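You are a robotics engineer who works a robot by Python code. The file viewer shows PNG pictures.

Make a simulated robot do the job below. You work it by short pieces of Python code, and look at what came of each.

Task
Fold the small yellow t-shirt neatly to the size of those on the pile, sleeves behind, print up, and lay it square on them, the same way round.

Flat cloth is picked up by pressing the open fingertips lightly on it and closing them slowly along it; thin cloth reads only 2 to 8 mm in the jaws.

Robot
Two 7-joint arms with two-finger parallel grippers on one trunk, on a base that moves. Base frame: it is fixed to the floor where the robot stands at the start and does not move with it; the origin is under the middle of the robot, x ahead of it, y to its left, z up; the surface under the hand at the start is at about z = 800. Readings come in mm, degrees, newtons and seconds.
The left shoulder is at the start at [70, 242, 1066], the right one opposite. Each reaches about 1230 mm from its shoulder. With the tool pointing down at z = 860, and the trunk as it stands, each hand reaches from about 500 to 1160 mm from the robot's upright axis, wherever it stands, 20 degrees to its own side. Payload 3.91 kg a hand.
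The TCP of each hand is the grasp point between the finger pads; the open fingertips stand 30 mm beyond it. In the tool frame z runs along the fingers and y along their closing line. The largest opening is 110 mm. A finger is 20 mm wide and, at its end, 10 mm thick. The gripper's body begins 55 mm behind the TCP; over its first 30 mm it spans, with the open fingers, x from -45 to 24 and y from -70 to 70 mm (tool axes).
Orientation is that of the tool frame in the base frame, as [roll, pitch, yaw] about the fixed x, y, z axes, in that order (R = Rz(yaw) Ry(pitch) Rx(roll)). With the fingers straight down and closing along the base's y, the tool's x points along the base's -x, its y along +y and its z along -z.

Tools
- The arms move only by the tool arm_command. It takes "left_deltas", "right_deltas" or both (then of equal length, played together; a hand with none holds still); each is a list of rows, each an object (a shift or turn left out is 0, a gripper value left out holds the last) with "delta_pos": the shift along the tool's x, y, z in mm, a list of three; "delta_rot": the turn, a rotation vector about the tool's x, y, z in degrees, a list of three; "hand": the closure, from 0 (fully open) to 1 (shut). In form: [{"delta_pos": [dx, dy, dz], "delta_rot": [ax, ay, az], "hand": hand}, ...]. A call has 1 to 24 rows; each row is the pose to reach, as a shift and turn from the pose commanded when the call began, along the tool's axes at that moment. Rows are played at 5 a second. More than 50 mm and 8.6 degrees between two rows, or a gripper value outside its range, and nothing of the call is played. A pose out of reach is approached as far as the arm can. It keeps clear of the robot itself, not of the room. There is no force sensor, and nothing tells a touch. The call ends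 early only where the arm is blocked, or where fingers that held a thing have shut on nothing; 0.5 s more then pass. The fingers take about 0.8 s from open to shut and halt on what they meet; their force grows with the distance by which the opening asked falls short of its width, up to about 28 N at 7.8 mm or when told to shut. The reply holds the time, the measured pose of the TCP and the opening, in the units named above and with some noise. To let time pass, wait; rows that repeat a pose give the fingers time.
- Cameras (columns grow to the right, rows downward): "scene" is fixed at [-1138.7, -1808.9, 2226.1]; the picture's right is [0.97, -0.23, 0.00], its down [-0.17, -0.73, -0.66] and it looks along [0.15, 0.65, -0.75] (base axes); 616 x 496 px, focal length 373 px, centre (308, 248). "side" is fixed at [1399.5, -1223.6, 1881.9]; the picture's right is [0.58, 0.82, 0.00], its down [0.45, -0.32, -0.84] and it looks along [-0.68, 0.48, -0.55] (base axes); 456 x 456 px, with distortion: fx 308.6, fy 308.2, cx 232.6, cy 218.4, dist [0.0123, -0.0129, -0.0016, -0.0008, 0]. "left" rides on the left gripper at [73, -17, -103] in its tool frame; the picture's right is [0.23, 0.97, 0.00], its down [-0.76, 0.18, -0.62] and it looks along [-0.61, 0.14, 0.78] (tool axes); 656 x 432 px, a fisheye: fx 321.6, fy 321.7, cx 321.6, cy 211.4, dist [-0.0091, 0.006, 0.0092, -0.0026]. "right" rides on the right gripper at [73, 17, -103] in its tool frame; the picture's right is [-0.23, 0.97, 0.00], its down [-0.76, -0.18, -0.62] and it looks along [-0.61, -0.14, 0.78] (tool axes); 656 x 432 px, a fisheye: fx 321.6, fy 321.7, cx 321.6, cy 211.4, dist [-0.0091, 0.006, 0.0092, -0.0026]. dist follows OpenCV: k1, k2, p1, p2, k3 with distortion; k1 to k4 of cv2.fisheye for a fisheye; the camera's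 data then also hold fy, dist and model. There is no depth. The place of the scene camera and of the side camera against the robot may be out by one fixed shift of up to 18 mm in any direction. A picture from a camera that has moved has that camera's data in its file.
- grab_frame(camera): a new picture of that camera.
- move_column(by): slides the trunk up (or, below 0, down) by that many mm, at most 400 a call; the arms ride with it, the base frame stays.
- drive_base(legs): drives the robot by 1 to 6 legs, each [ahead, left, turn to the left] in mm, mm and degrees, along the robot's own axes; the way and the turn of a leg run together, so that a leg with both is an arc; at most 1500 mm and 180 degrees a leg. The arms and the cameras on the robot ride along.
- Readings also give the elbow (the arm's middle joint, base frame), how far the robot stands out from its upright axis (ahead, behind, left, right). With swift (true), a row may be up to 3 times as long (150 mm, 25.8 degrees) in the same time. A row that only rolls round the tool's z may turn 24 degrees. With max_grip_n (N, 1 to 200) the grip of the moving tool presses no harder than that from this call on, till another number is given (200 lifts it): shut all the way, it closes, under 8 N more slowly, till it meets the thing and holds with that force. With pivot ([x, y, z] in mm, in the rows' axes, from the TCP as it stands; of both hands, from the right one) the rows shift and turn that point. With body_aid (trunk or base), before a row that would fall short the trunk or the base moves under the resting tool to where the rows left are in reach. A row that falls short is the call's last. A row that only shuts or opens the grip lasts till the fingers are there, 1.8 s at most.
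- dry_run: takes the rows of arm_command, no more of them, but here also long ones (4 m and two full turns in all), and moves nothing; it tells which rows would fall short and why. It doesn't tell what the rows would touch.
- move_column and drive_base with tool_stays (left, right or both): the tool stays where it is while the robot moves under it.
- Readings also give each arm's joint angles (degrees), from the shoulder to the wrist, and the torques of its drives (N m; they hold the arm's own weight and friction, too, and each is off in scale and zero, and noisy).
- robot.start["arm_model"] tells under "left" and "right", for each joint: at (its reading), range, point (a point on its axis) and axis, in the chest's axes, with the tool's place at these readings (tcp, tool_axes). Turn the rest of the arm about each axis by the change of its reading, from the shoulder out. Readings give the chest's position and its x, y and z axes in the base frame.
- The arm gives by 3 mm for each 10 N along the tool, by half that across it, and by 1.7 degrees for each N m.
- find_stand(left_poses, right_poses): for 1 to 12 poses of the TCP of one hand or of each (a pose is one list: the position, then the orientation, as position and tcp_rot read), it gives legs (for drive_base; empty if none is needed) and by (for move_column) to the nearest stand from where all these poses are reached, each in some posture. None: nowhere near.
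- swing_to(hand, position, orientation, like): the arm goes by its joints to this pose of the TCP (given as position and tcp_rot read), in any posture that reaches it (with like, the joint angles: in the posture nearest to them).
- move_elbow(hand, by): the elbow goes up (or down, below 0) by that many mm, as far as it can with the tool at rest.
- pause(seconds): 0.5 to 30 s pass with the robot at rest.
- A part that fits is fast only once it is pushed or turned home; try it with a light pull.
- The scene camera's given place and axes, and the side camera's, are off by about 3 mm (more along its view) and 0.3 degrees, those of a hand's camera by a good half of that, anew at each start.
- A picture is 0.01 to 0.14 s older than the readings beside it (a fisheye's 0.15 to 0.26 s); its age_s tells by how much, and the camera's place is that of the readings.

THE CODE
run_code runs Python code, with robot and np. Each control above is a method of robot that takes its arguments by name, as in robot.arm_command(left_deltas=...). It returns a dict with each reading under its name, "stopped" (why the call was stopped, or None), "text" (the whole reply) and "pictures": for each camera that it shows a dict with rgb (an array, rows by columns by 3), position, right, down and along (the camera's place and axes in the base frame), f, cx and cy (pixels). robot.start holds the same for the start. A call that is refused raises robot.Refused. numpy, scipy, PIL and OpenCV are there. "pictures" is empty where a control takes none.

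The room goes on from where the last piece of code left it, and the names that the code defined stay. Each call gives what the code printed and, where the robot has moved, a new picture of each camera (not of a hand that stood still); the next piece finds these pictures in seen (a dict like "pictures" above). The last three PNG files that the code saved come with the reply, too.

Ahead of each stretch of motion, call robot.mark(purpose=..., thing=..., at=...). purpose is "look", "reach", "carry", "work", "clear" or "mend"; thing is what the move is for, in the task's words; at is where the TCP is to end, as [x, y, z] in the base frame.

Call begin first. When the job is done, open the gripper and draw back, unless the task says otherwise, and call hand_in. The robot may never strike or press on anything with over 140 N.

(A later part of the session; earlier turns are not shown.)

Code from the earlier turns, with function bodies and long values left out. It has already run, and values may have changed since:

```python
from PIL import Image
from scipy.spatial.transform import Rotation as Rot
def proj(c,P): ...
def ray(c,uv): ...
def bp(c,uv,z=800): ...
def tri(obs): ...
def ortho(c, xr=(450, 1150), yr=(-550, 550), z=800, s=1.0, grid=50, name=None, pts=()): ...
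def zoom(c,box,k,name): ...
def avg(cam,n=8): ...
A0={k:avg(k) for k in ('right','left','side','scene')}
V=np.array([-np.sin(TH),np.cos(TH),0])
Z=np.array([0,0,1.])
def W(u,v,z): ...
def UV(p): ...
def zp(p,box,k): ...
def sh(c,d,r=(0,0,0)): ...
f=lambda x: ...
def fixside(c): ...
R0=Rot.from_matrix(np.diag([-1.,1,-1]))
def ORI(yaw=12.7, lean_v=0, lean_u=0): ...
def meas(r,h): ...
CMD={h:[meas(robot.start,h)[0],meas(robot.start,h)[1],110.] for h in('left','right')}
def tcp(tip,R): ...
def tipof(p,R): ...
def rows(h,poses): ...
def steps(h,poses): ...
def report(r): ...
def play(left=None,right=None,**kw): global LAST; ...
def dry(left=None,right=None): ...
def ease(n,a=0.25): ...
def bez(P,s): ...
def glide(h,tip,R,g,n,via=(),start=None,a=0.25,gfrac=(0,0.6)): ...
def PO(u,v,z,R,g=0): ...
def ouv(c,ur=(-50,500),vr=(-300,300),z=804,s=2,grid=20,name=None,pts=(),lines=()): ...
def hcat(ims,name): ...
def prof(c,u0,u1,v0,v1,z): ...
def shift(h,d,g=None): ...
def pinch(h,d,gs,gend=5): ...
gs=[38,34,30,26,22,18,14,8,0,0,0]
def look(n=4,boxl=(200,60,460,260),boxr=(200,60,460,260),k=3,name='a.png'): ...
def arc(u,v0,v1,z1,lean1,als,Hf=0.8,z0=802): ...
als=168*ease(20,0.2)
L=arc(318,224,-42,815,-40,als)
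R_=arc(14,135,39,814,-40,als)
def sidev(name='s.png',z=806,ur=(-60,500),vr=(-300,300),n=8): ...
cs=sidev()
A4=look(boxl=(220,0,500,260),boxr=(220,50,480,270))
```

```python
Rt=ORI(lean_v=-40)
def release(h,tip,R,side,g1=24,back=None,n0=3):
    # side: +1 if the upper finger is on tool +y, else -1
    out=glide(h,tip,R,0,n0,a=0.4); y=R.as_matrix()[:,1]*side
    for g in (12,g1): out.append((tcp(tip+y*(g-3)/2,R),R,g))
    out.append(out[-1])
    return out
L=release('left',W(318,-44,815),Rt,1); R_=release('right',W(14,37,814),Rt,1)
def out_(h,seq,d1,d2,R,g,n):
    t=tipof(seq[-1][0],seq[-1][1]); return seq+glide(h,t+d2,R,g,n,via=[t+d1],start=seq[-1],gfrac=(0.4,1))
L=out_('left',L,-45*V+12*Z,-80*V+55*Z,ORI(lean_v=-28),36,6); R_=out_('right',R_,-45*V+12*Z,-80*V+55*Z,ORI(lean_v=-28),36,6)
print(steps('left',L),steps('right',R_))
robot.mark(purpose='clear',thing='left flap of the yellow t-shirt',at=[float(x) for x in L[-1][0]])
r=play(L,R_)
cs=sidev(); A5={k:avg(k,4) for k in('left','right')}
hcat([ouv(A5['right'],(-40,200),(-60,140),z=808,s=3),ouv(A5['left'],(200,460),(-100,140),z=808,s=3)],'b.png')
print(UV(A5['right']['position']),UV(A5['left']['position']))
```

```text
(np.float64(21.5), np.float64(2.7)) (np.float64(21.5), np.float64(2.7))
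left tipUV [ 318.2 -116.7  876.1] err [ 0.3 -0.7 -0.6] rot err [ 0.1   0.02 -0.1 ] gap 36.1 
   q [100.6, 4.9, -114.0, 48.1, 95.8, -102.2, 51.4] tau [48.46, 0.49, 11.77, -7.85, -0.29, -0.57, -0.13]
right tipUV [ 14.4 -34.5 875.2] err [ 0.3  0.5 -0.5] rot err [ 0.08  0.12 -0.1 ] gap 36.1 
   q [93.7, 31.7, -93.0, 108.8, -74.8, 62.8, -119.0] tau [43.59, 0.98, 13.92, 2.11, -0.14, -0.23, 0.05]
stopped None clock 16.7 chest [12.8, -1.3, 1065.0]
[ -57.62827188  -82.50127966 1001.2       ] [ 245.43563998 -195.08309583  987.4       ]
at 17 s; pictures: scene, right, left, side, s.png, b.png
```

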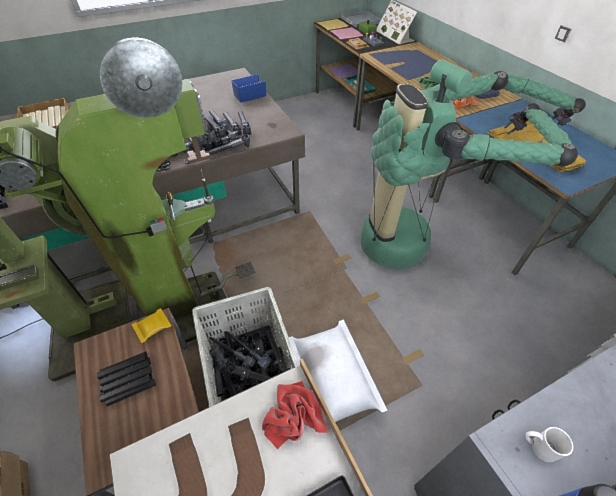

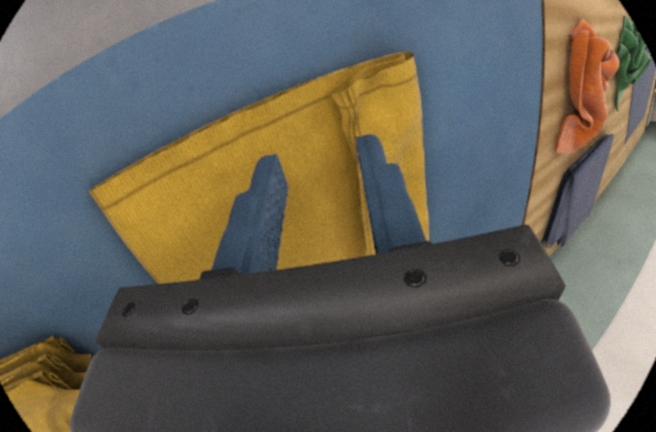

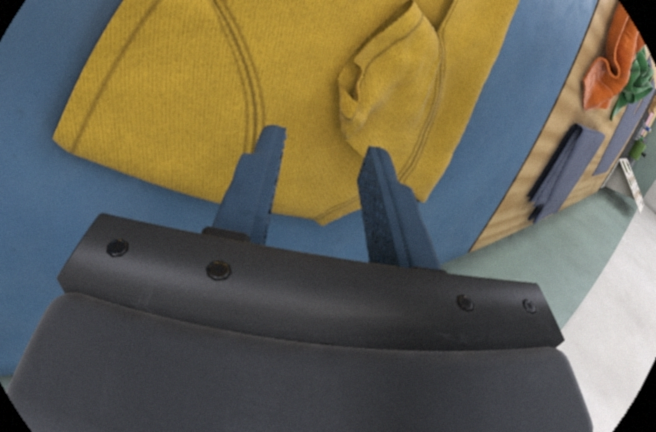

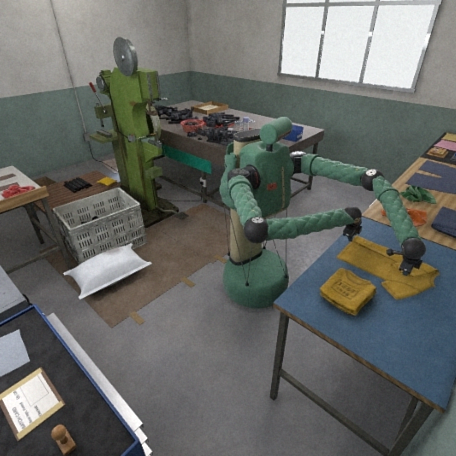

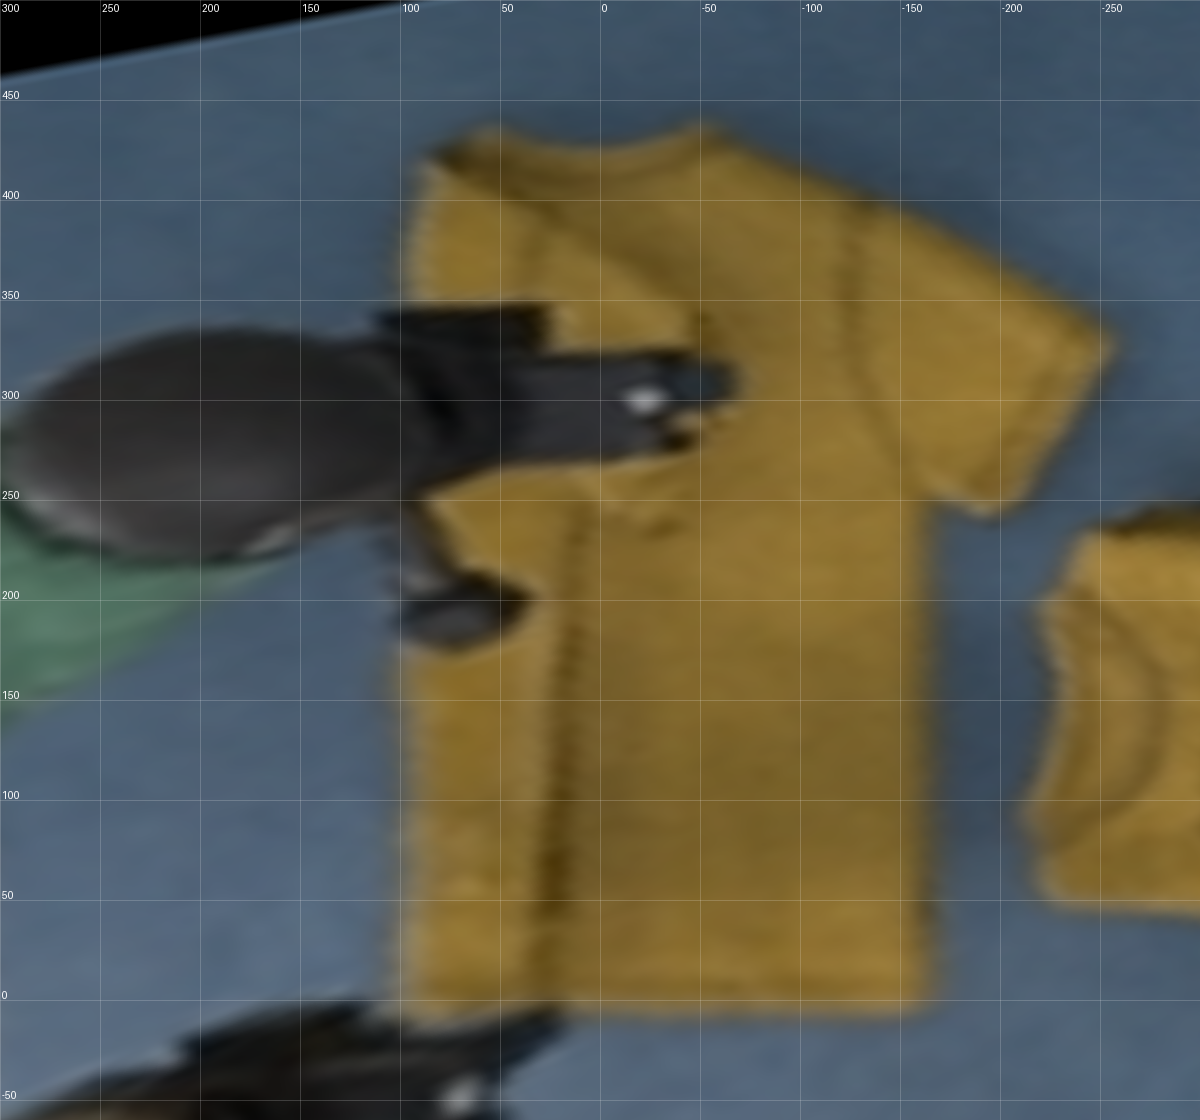

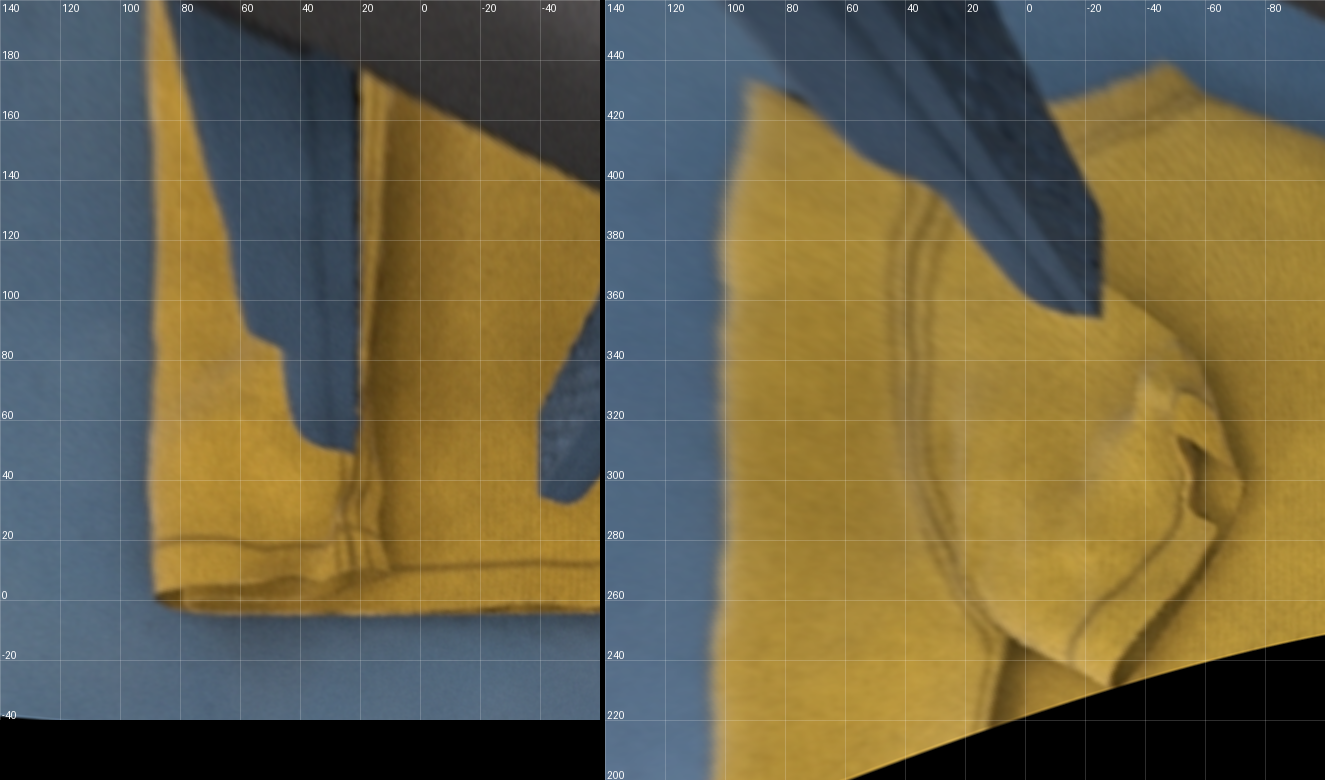

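```python
Rg=ORI(lean_v=-3)
tl=W(318,-243,822); tr=W(14,-156,822)
robot.mark(purpose='reach',thing='right sleeve and right hem corner of the yellow t-shirt',at=[float(x) for x in tcp(tl,Rg)])
L=glide('left',tl,Rg,40,8,via=[tl+Z*55]); R_=glide('right',tr,Rg,40,8,via=[tr+Z*55])
print(steps('left',L),steps('right',R_))
r=play(L,R_)
A6={k:avg(k,4) for k in('left','right')}
hcat([ouv(A6['right'],(-40,140),(-200,120),z=804,s=2.5),ouv(A6['left'],(220,440),(-300,-60),z=804,s=2.5)],'b.png')
print(UV(A6['right']['position']),UV(A6['left']['position']))
```

```text
(np.float64(23.3), np.float64(4.2)) (np.float64(22.3), np.float64(4.2))
left tipUV [ 317.8 -243.2  822. ] err [-0.2 -0.3  0. ] rot err [ 0.02 -0.1   0.1 ] gap 39.2 
   q [94.1, 1.9, -103.1, 42.4, 100.1, -86.1, 52.4] tau [48.82, -0.18, 11.63, -5.04, 0.14, -0.04, -0.18]
right tipUV [  13.3 -156.1  820.7] err [-0.7 -0.3 -1.3] rot err [ 0.12 -0.08 -0.1 ] gap 38.9 
   q [99.8, 33.3, -103.7, 109.4, -84.2, 76.7, -118.2] tau [42.83, 0.43, 13.36, 0.3, -0.21, 0.07, 0.01]
stopped None clock 18.7 chest [12.8, -1.8, 1065.1]
[ -58.96975597 -146.67643389  954.8       ] [ 245.00092911 -267.97075615  955.9       ]
at 19 s; pictures: scene, right, left, side, b.png
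```

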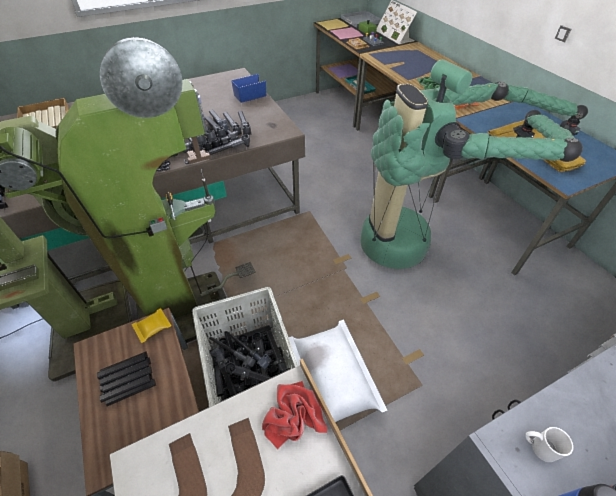

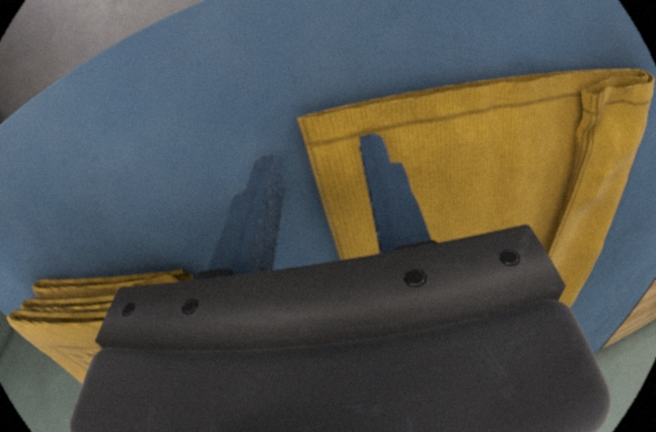

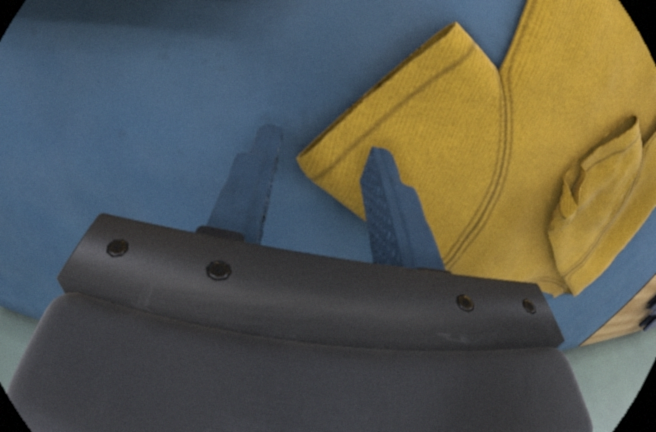

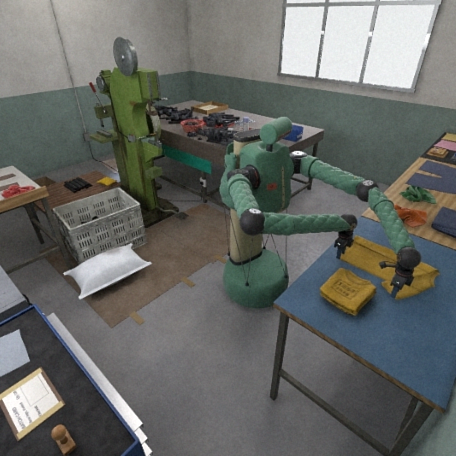

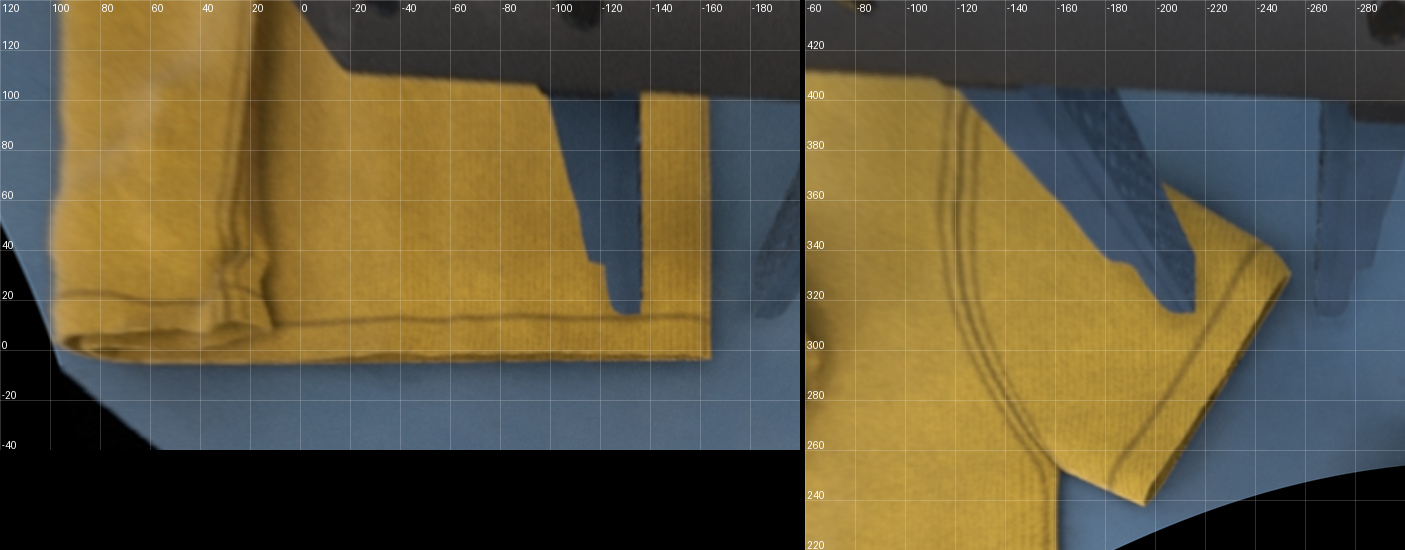

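```python
def yel(im): im=im.astype(np.float32); return (im[...,0]-im[...,2])/(im[...,0]+im[...,2]+1)
def edge_v(c,u,v0,v1,z,w=8):
    vs,p=prof(c,u-w,u+w,min(v0,v1),max(v0,v1),z); y=(p[:,0]-p[:,2]); t=(np.percentile(y,90)+np.percentile(y,5))/2
    i=np.where(np.diff((y>t).astype(int))!=0)[0]; return vs[i].round(1)
cs6=fixside(avg('side',8)); cs0=fixside(A0['side'])
for u in (60,150,220): print('right edge',u,edge_v(cs0,u,-190,-140,804),edge_v(cs,u,-190,-140,804),'first right cam',edge_v(A0['right'],u,-190,-150,803))
for u in (20,60,100,150,220,260,300,360,400):
    print(u,[(n,[edge_v(c,u,60,135,z).tolist() for z in (806,812)]) for n,c in (('side',cs),('r5',A5['right']),('r6',A6['right']),('l5',A5['left']))])
print('left edge orig in side',[edge_v(cs0,u,140,190,803) for u in (20,100,200)])
zoom(A6['right'],(540,40,656,160),8,'a.png'); zoom(A6['right'],(0,240,220,400),5,'b.png')
```

```text
right edge 60 [-170.2] [-163.] first right cam [-170.6]
right edge 150 [-169.6] [-163.] first right cam [-169.]
right edge 220 [-170.] [-162.4] first right cam [-182.6]
20 [('side', [[99.0], [90.6]]), ('r5', [[91.0], [85.8]]), ('r6', [[94.8], [85.0]]), ('l5', [[], []])]
60 [('side', [[95.4], [87.8]]), ('r5', [[91.0], [85.6]]), ('r6', [[93.8], [83.4]]), ('l5', [[], []])]
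100 [('side', [[95.4], [87.2]]), ('r5', [[61.4, 90.4], [84.8]]), ('r6', [[92.4], [82.6]]), ('l5', [[], []])]
150 [('side', [[97.4], [89.0]]), ('r5', [[73.8, 90.4], [70.4, 85.6]]), ('r6', [[93.2], [84.0]]), ('l5', [[], []])]
220 [('side', [[86.6], [85.0]]), ('r5', [[102.2], [110.6]]), ('r6', [[97.4], [87.2]]), ('l5', [[106.6], [96.6]])]
260 [('side', [[80.4], [77.0]]), ('r5', [[69.6, 74.0, 83.4], [82.0]]), ('r6', [[67.8, 96.4], [68.2, 88.4]]), ('l5', [[105.2], [95.2]])]
300 [('side', [[65.0, 77.0, 89.0, 109.8, 129.2], [67.6, 80.6, 100.6, 120.4]]), ('r5', [[86.6, 88.4, 94.2, 94.8, 95.8, 96.2, 101.2, 102.8, 107.0, 113.8, 115.6], [100.6]]), ('r6', [[106.8], [107.4]]), ('l5', [[103.0], [93.2]])]
360 [('side', [[95.8], [87.6]]), ('r5', [[87.2, 89.6, 91.0, 96.2, 99.0, 102.4, 105.8, 108.8, 114.2, 121.4, 124.2], [104.2, 104.8, 108.6]]), ('r6', [[84.4, 88.4, 91.8, 101.2, 104.2], [69.4, 74.6, 77.4, 86.4, 87.2, 107.0, 112.6, 115.8]]), ('l5', [[103.0], [93.2]])]
400 [('side', [[89.8], [82.4]]), ('r5', [[76.8, 79.0, 82.8, 92.6, 94.0, 107.6, 108.2], [87.4, 89.0, 91.6]]), ('r6', [[61.4, 63.0, 74.2, 79.2, 82.8, 90.0, 98.2, 101.0, 102.8], [60.4, 65.2, 75.0, 78.4, 92.8, 109.8, 120.4, 124.6, 129.4]]), ('l5', [[101.2], [90.0]])]
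left edge orig in side [array([164.2]), array([163.]), array([162.6])]
at 19 s; pictures: a.png, b.png
```

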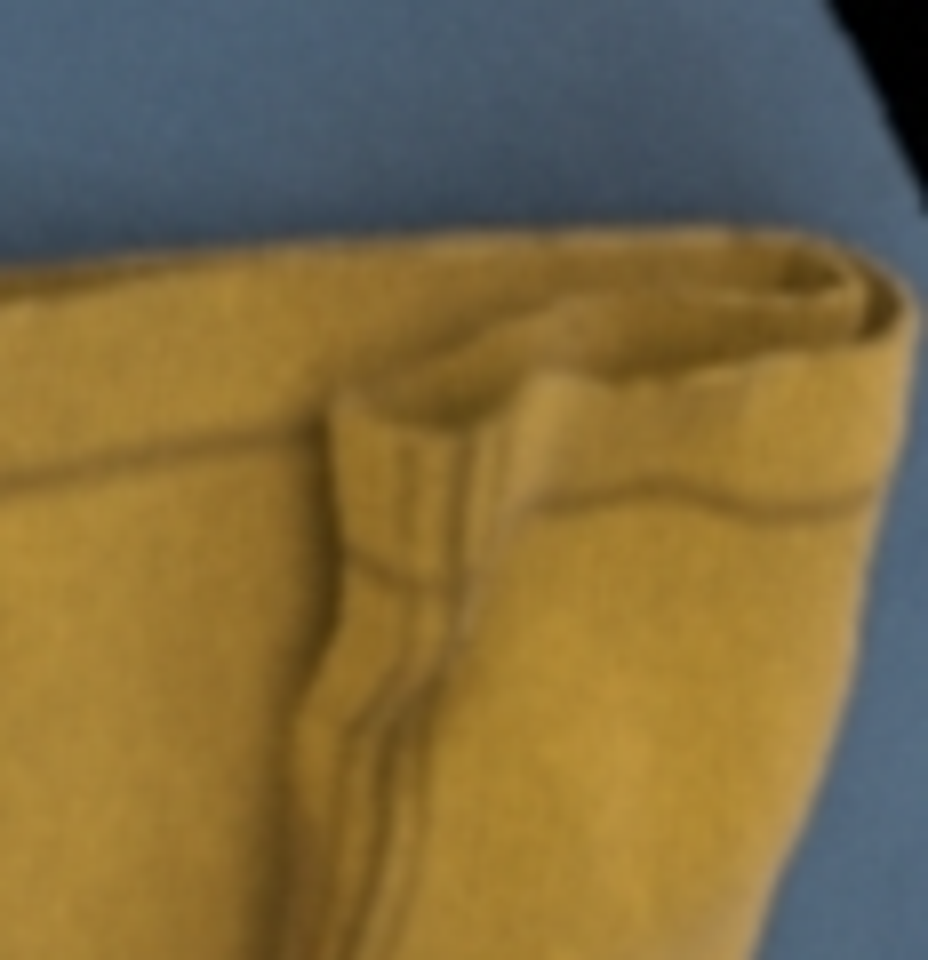

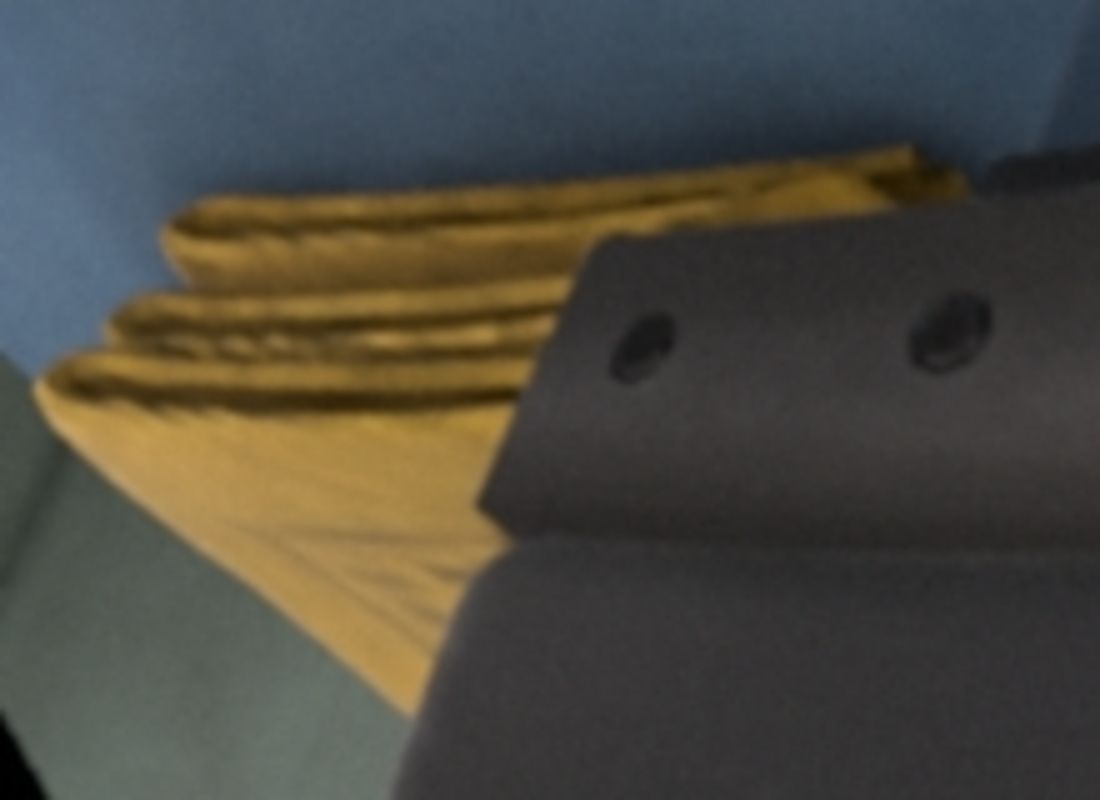

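```python
tl=W(319,-238,798.6); tr=W(14,-154,799.5)
L=glide('left',tl,Rg,40,5,via=[tl+Z*10],a=0.45); R_=glide('right',tr,Rg,40,5,via=[tr+Z*10],a=0.45)
r=play(L,R_)
A7=look()
```

```text
left tipUV [ 318.6 -238.6  800.8] err [-0.3 -0.7  2.2] rot err [-0.08 -0.12  0.1 ] gap 39.2 
   q [93.1, 2.1, -104.4, 42.4, 100.5, -84.4, 52.1] tau [44.58, -0.34, 9.7, -4.65, -0.13, -0.16, -0.09]
right tipUV [  13.9 -153.8  801.5] err [-0.2  0.1  2. ] rot err [ 0.04 -0.2  -0.1 ] gap 39.2 
   q [98.4, 32.9, -104.3, 109.0, -85.8, 75.7, -118.0] tau [39.49, -1.34, 11.2, 1.31, -0.2, -0.16, 0.07]
stopped None clock 19.9 chest [11.6, -1.9, 1066.1]
at 20 s; pictures: scene, right, left, side, a.png
```

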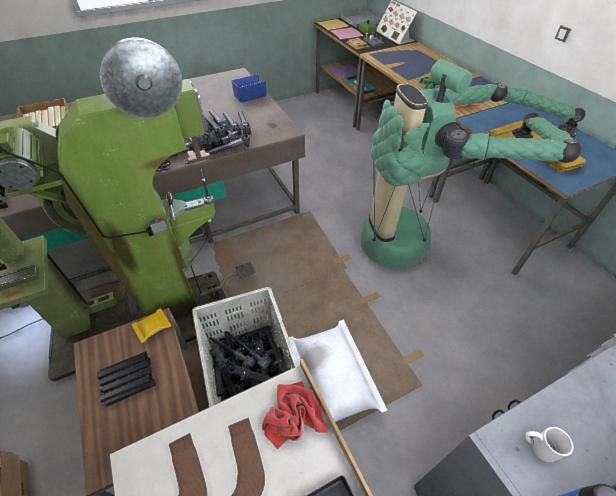

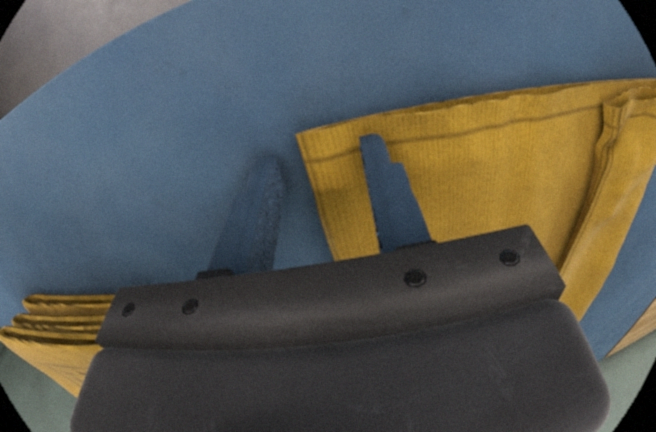

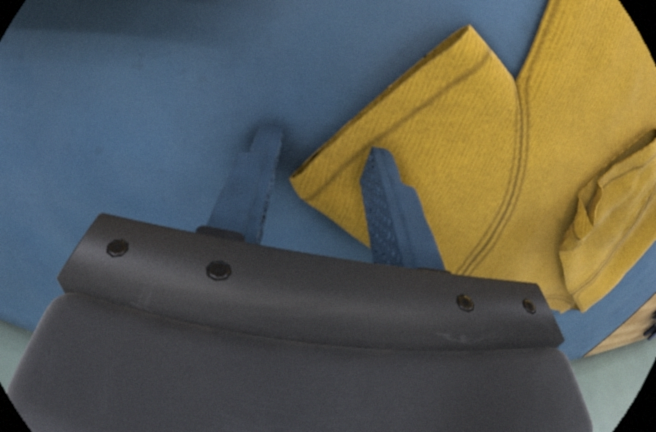

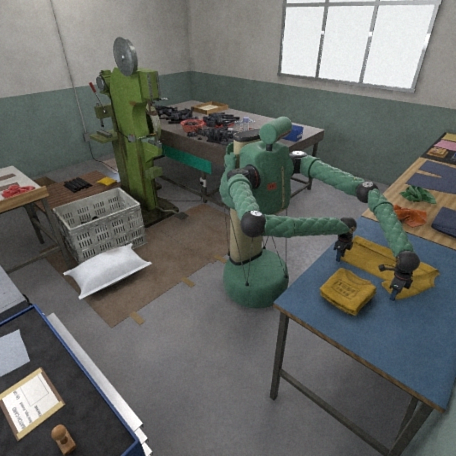

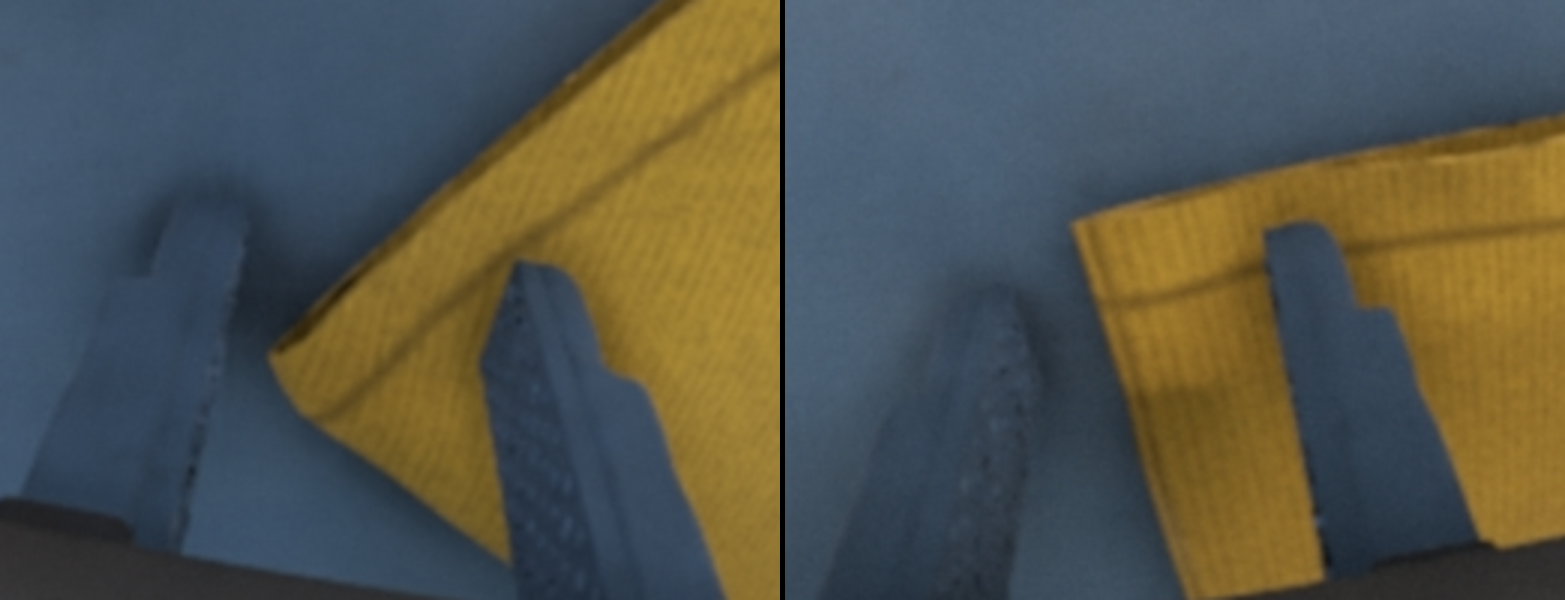

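```python
gs=[36,32,28,24,20,16,12,6,0,0]
r=play(pinch('left',V,gs,4),pinch('right',V,gs,4))
A8=look()
c=fixside(avg('side',6)); print([edge_v(c,u,60,135,812) for u in (100,150,220)])
```

```text
left tipUV [ 319.2 -221.5  801.2] err [ 0.4 -1.5  2.6] rot err [ 0.24 -0.15 -0.2 ] gap 2.8 
   q [93.3, 4.2, -104.2, 45.1, 99.9, -84.5, 52.5] tau [44.59, 0.74, 9.82, -3.96, -0.04, -0.17, -0.12]
right tipUV [  13.9 -136.2  801.8] err [-0.1 -0.4  2.3] rot err [ 0.34 -0.13 -0.2 ] gap 2.5 
   q [98.1, 31.5, -103.9, 108.8, -85.8, 75.6, -116.6] tau [38.43, -1.9, 10.06, 1.96, -0.12, -0.15, 0.12]
stopped None clock 22.1 chest [11.3, -2.0, 1065.9]
[array([86.6]), array([87.6]), array([76.2])]
at 22 s; pictures: scene, right, left, side, a.png
```

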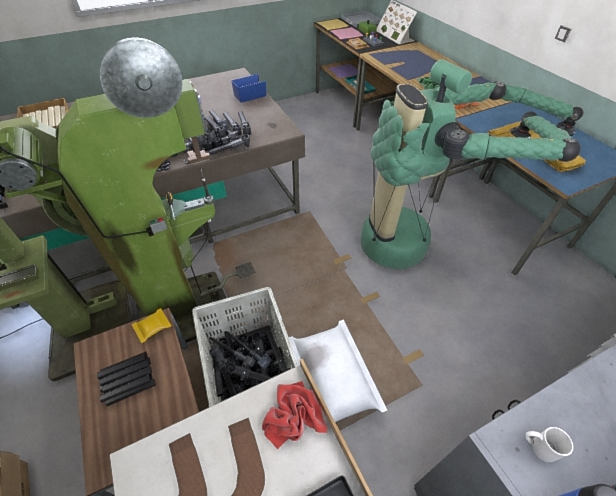

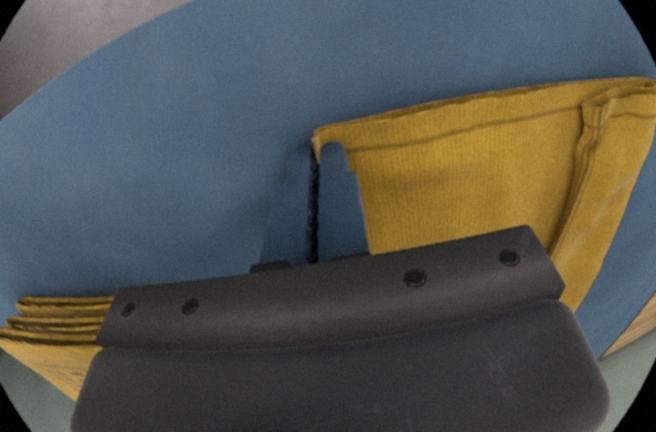

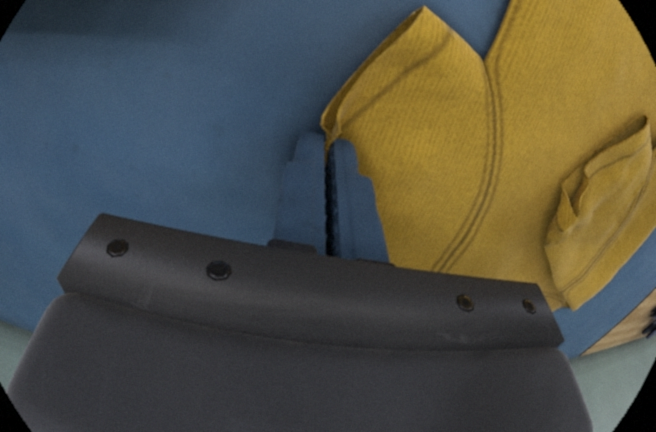

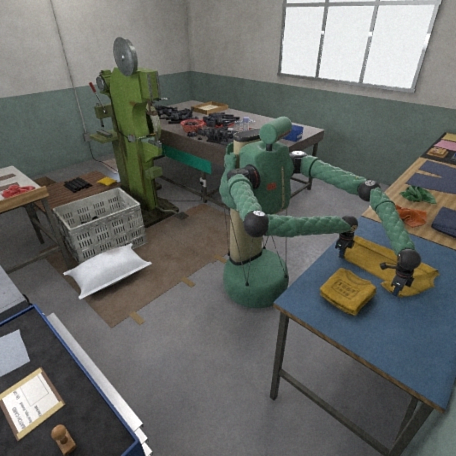

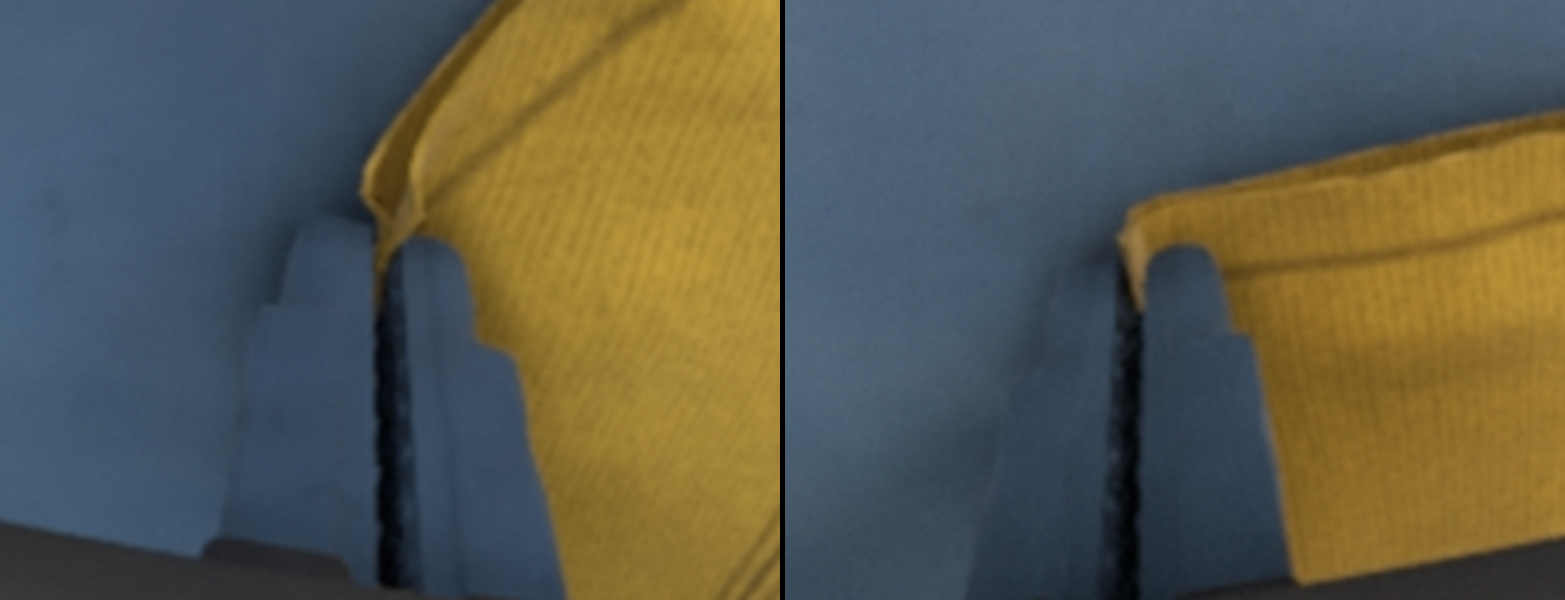

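```python
def arc2(u,v0,v1,z1,lean0,lean1,ts,k=1.45,z0=802):
    D=abs(v1-v0); out=[]
    for t in ts:
        out.append(PO(u,v0+(v1-v0)*t,z0+(z1-z0)*t+k*D*t*(1-t),ORI(lean_v=lean0+(lean1-lean0)*min(1,t/0.93)**1.2),0))
    return out
ts=0.94*ease(19,0.2)
L=arc2(319,-220,43,824,-3,40,ts); R_=arc2(14,-136,-44,814,-3,40,ts,k=1.55)
print(steps('left',L),steps('right',R_))
robot.mark(purpose='work',thing='fold the right side and sleeve of the yellow t-shirt onto its back',at=[float(x) for x in L[-1][0]])
r=play(L,R_)
A9=look(boxl=(150,0,430,260),boxr=(180,50,440,270))
cs=sidev()
hcat([ouv(A9['right'],(-40,200),(-120,110),z=810,s=3),ouv(A9['left'],(200,450),(-120,110),z=810,s=3)],'b.png')
print(UV(A9['right']['position']),UV(A9['left']['position']))
```

```text
(np.float64(24.6), np.float64(3.3)) (np.float64(9.6), np.float64(3.3))
left tipUV [319.2  26.6 844.2] err [ 0.2 -0.5  0. ] rot err [ 0.02 -0.1  -0.  ] gap 2.5 
   q [85.3, 43.1, -86.7, 76.1, 116.8, -61.6, 37.5] tau [41.42, 1.35, 17.61, 0.62, 0.63, 0.46, -0.07]
right tipUV [ 14.3 -49.7 821.3] err [ 0.2 -0.1 -0. ] rot err [ 0.07 -0.29 -0.1 ] gap 2.5 
   q [109.6, 2.9, -118.6, 99.1, -83.6, 99.6, -103.7] tau [43.65, 6.36, 10.62, -2.85, -0.34, 0.6, 0.01]
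stopped None clock 27.1 chest [11.9, 3.5, 1064.5]
[-58.25661179  48.44040656 912.4       ] [246.34598094  98.70441459 958.8       ]
at 27 s; pictures: scene, right, left, side, a.png, s.png, b.png
```

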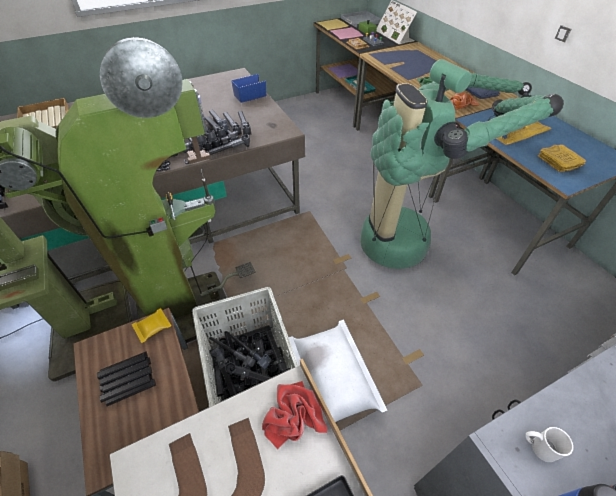

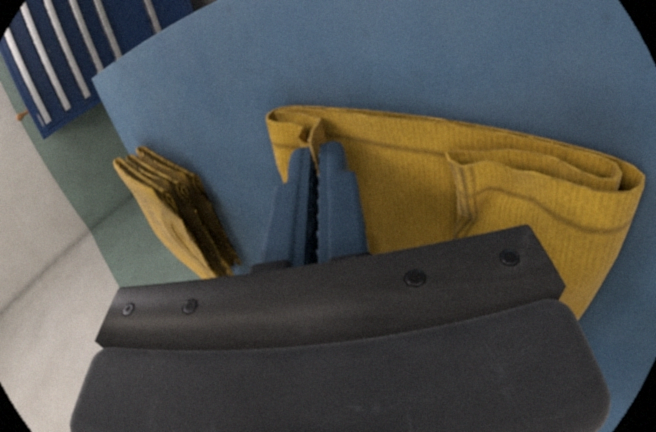

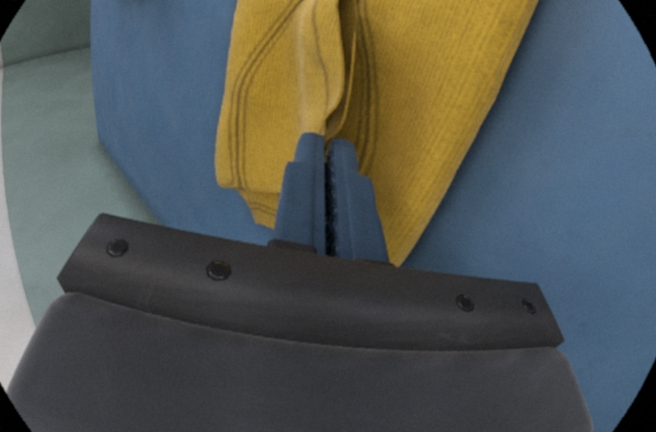

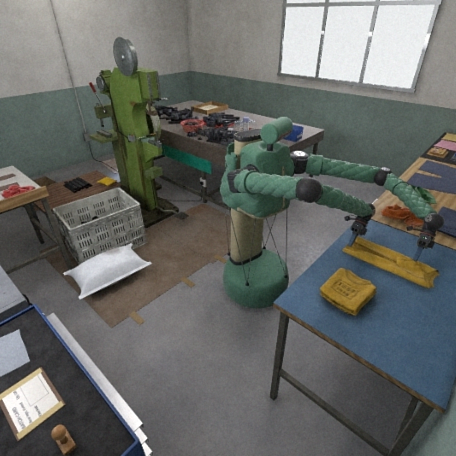

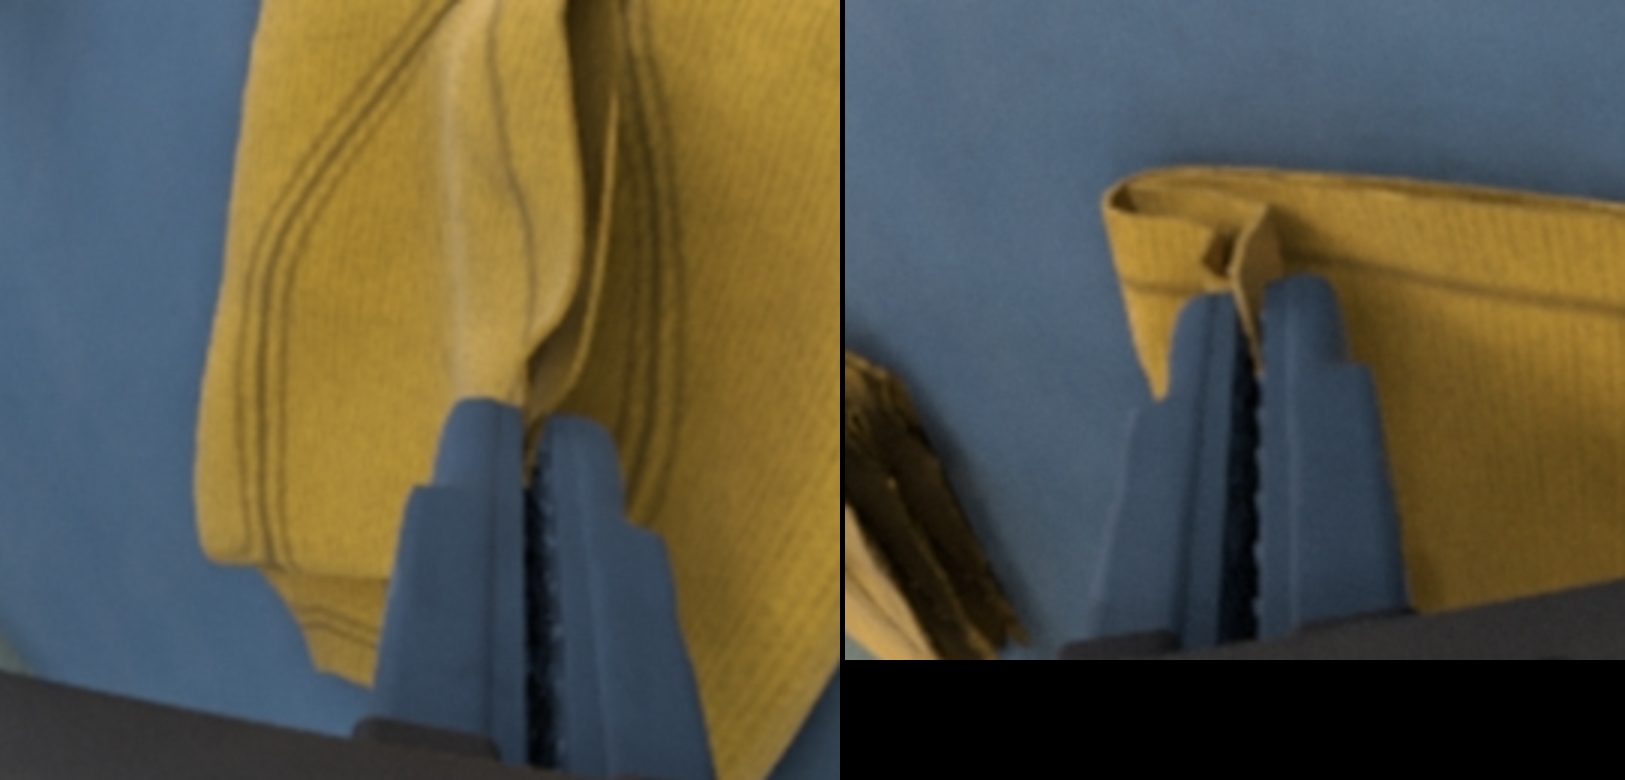

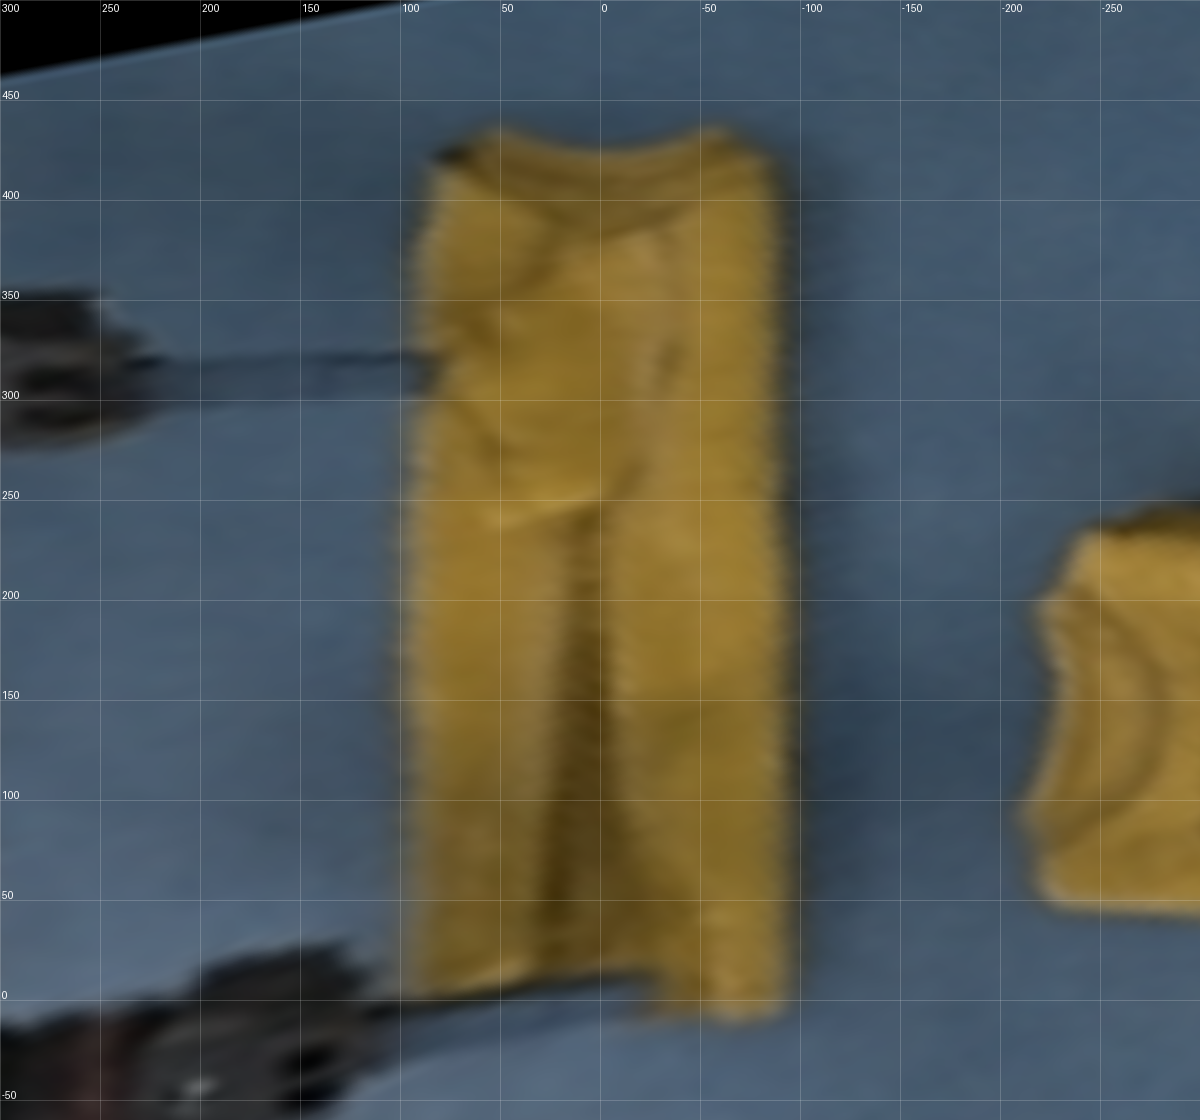

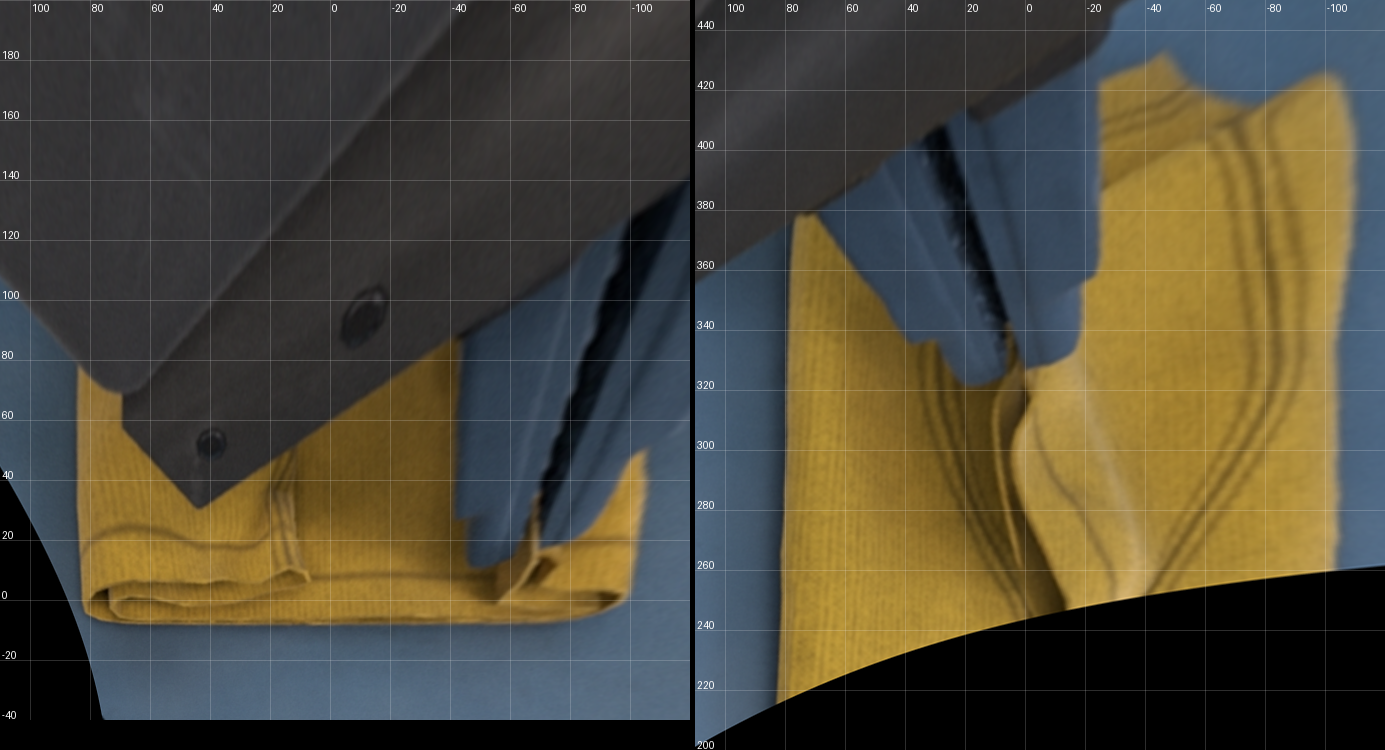

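```python
def OR2(yaw=12.7,lean_u=0,splay=0,psi=-90):
    # pack frame heading yaw; lean_u: body ahead; splay: body to the left; jaws close along the heading
    return Rot.from_euler('z',yaw,degrees=True)*Rot.from_euler('y',lean_u,degrees=True)*Rot.from_euler('x',-splay,degrees=True)*Rot.from_euler('z',psi,degrees=True)*R0
for sp in (0,5,10):
    Lp=[PO(319,120,900,ORI(lean_v=30)),PO(150,110,900,OR2(splay=15,psi=-45)),PO(10,72,840,OR2(splay=sp)),PO(10,72,803,OR2(splay=sp,lean_u=-6))]
    Rp=[PO(14,-20,880,ORI(lean_v=20)),PO(10,-100,880,OR2(splay=0,psi=-45)),PO(10,-76,840,OR2(splay=-sp)),PO(10,-76,803,OR2(splay=-sp,lean_u=-6))]
    for lu,u,z in((10,220,950),(0,410,803),(10,410,803),(20,395,825),(35,395,825)):
        Lp.append(PO(u,72,z,OR2(splay=sp,lean_u=lu)));Rp.append(PO(u,-76,z,OR2(splay=-sp,lean_u=lu)))
    print('--',sp); dry(Lp,Rp)
```

```text
-- 0
left hand would fall short: row 9 (row 9: the arm is stretched; short by 8.0 mm and 14.0 degrees; no clear posture reaches the last pose from here; it does with the base 200.0 mm ahead and 0.0 to the left; with body_aid the robot looks for a place from which the rows are in reach)
right hand would fall short: row 6, 7, 8, 9 (row 6: the arm is stretched; short by 53.0 mm and 2.0 degrees; no clear posture reaches the last pose from here; it does with the base 300.0 mm ahead and 0.0 to the left; with body_aid the robot looks for a place from which the rows are in reach)
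-- 5
left hand would fall short: row 9 (row 9: the arm is stretched; short by 7.0 mm and 13.0 degrees; no clear posture reaches the last pose from here; it does with the base 200.0 mm ahead and 0.0 to the left; with body_aid the robot looks for a place from which the rows are in reach)
right hand would fall short: row 6, 7, 8, 9 (row 6: the arm is stretched; short by 48.0 mm and 2.0 degrees; no clear posture reaches the last pose from here; it does with the base 300.0 mm ahead and 0.0 to the left; with body_aid the robot looks for a place from which the rows are in reach)
-- 10
left hand would fall short: row 9 (row 9: the arm is stretched; short by 7.0 mm and 12.0 degrees; no clear posture reaches the last pose from here; it does with the base 200.0 mm ahead and 0.0 to the left; with body_aid the robot looks for a place from which the rows are in reach)
right hand would fall short: row 6, 7, 8, 9 (row 6: the arm is stretched; short by 46.0 mm and 2.0 degrees; no clear posture reaches the last pose from here; it does with the base 300.0 mm ahead and 0.0 to the left; with body_aid the robot looks for a place from which the rows are in reach)
at 27 s; pictures: scene, side
```

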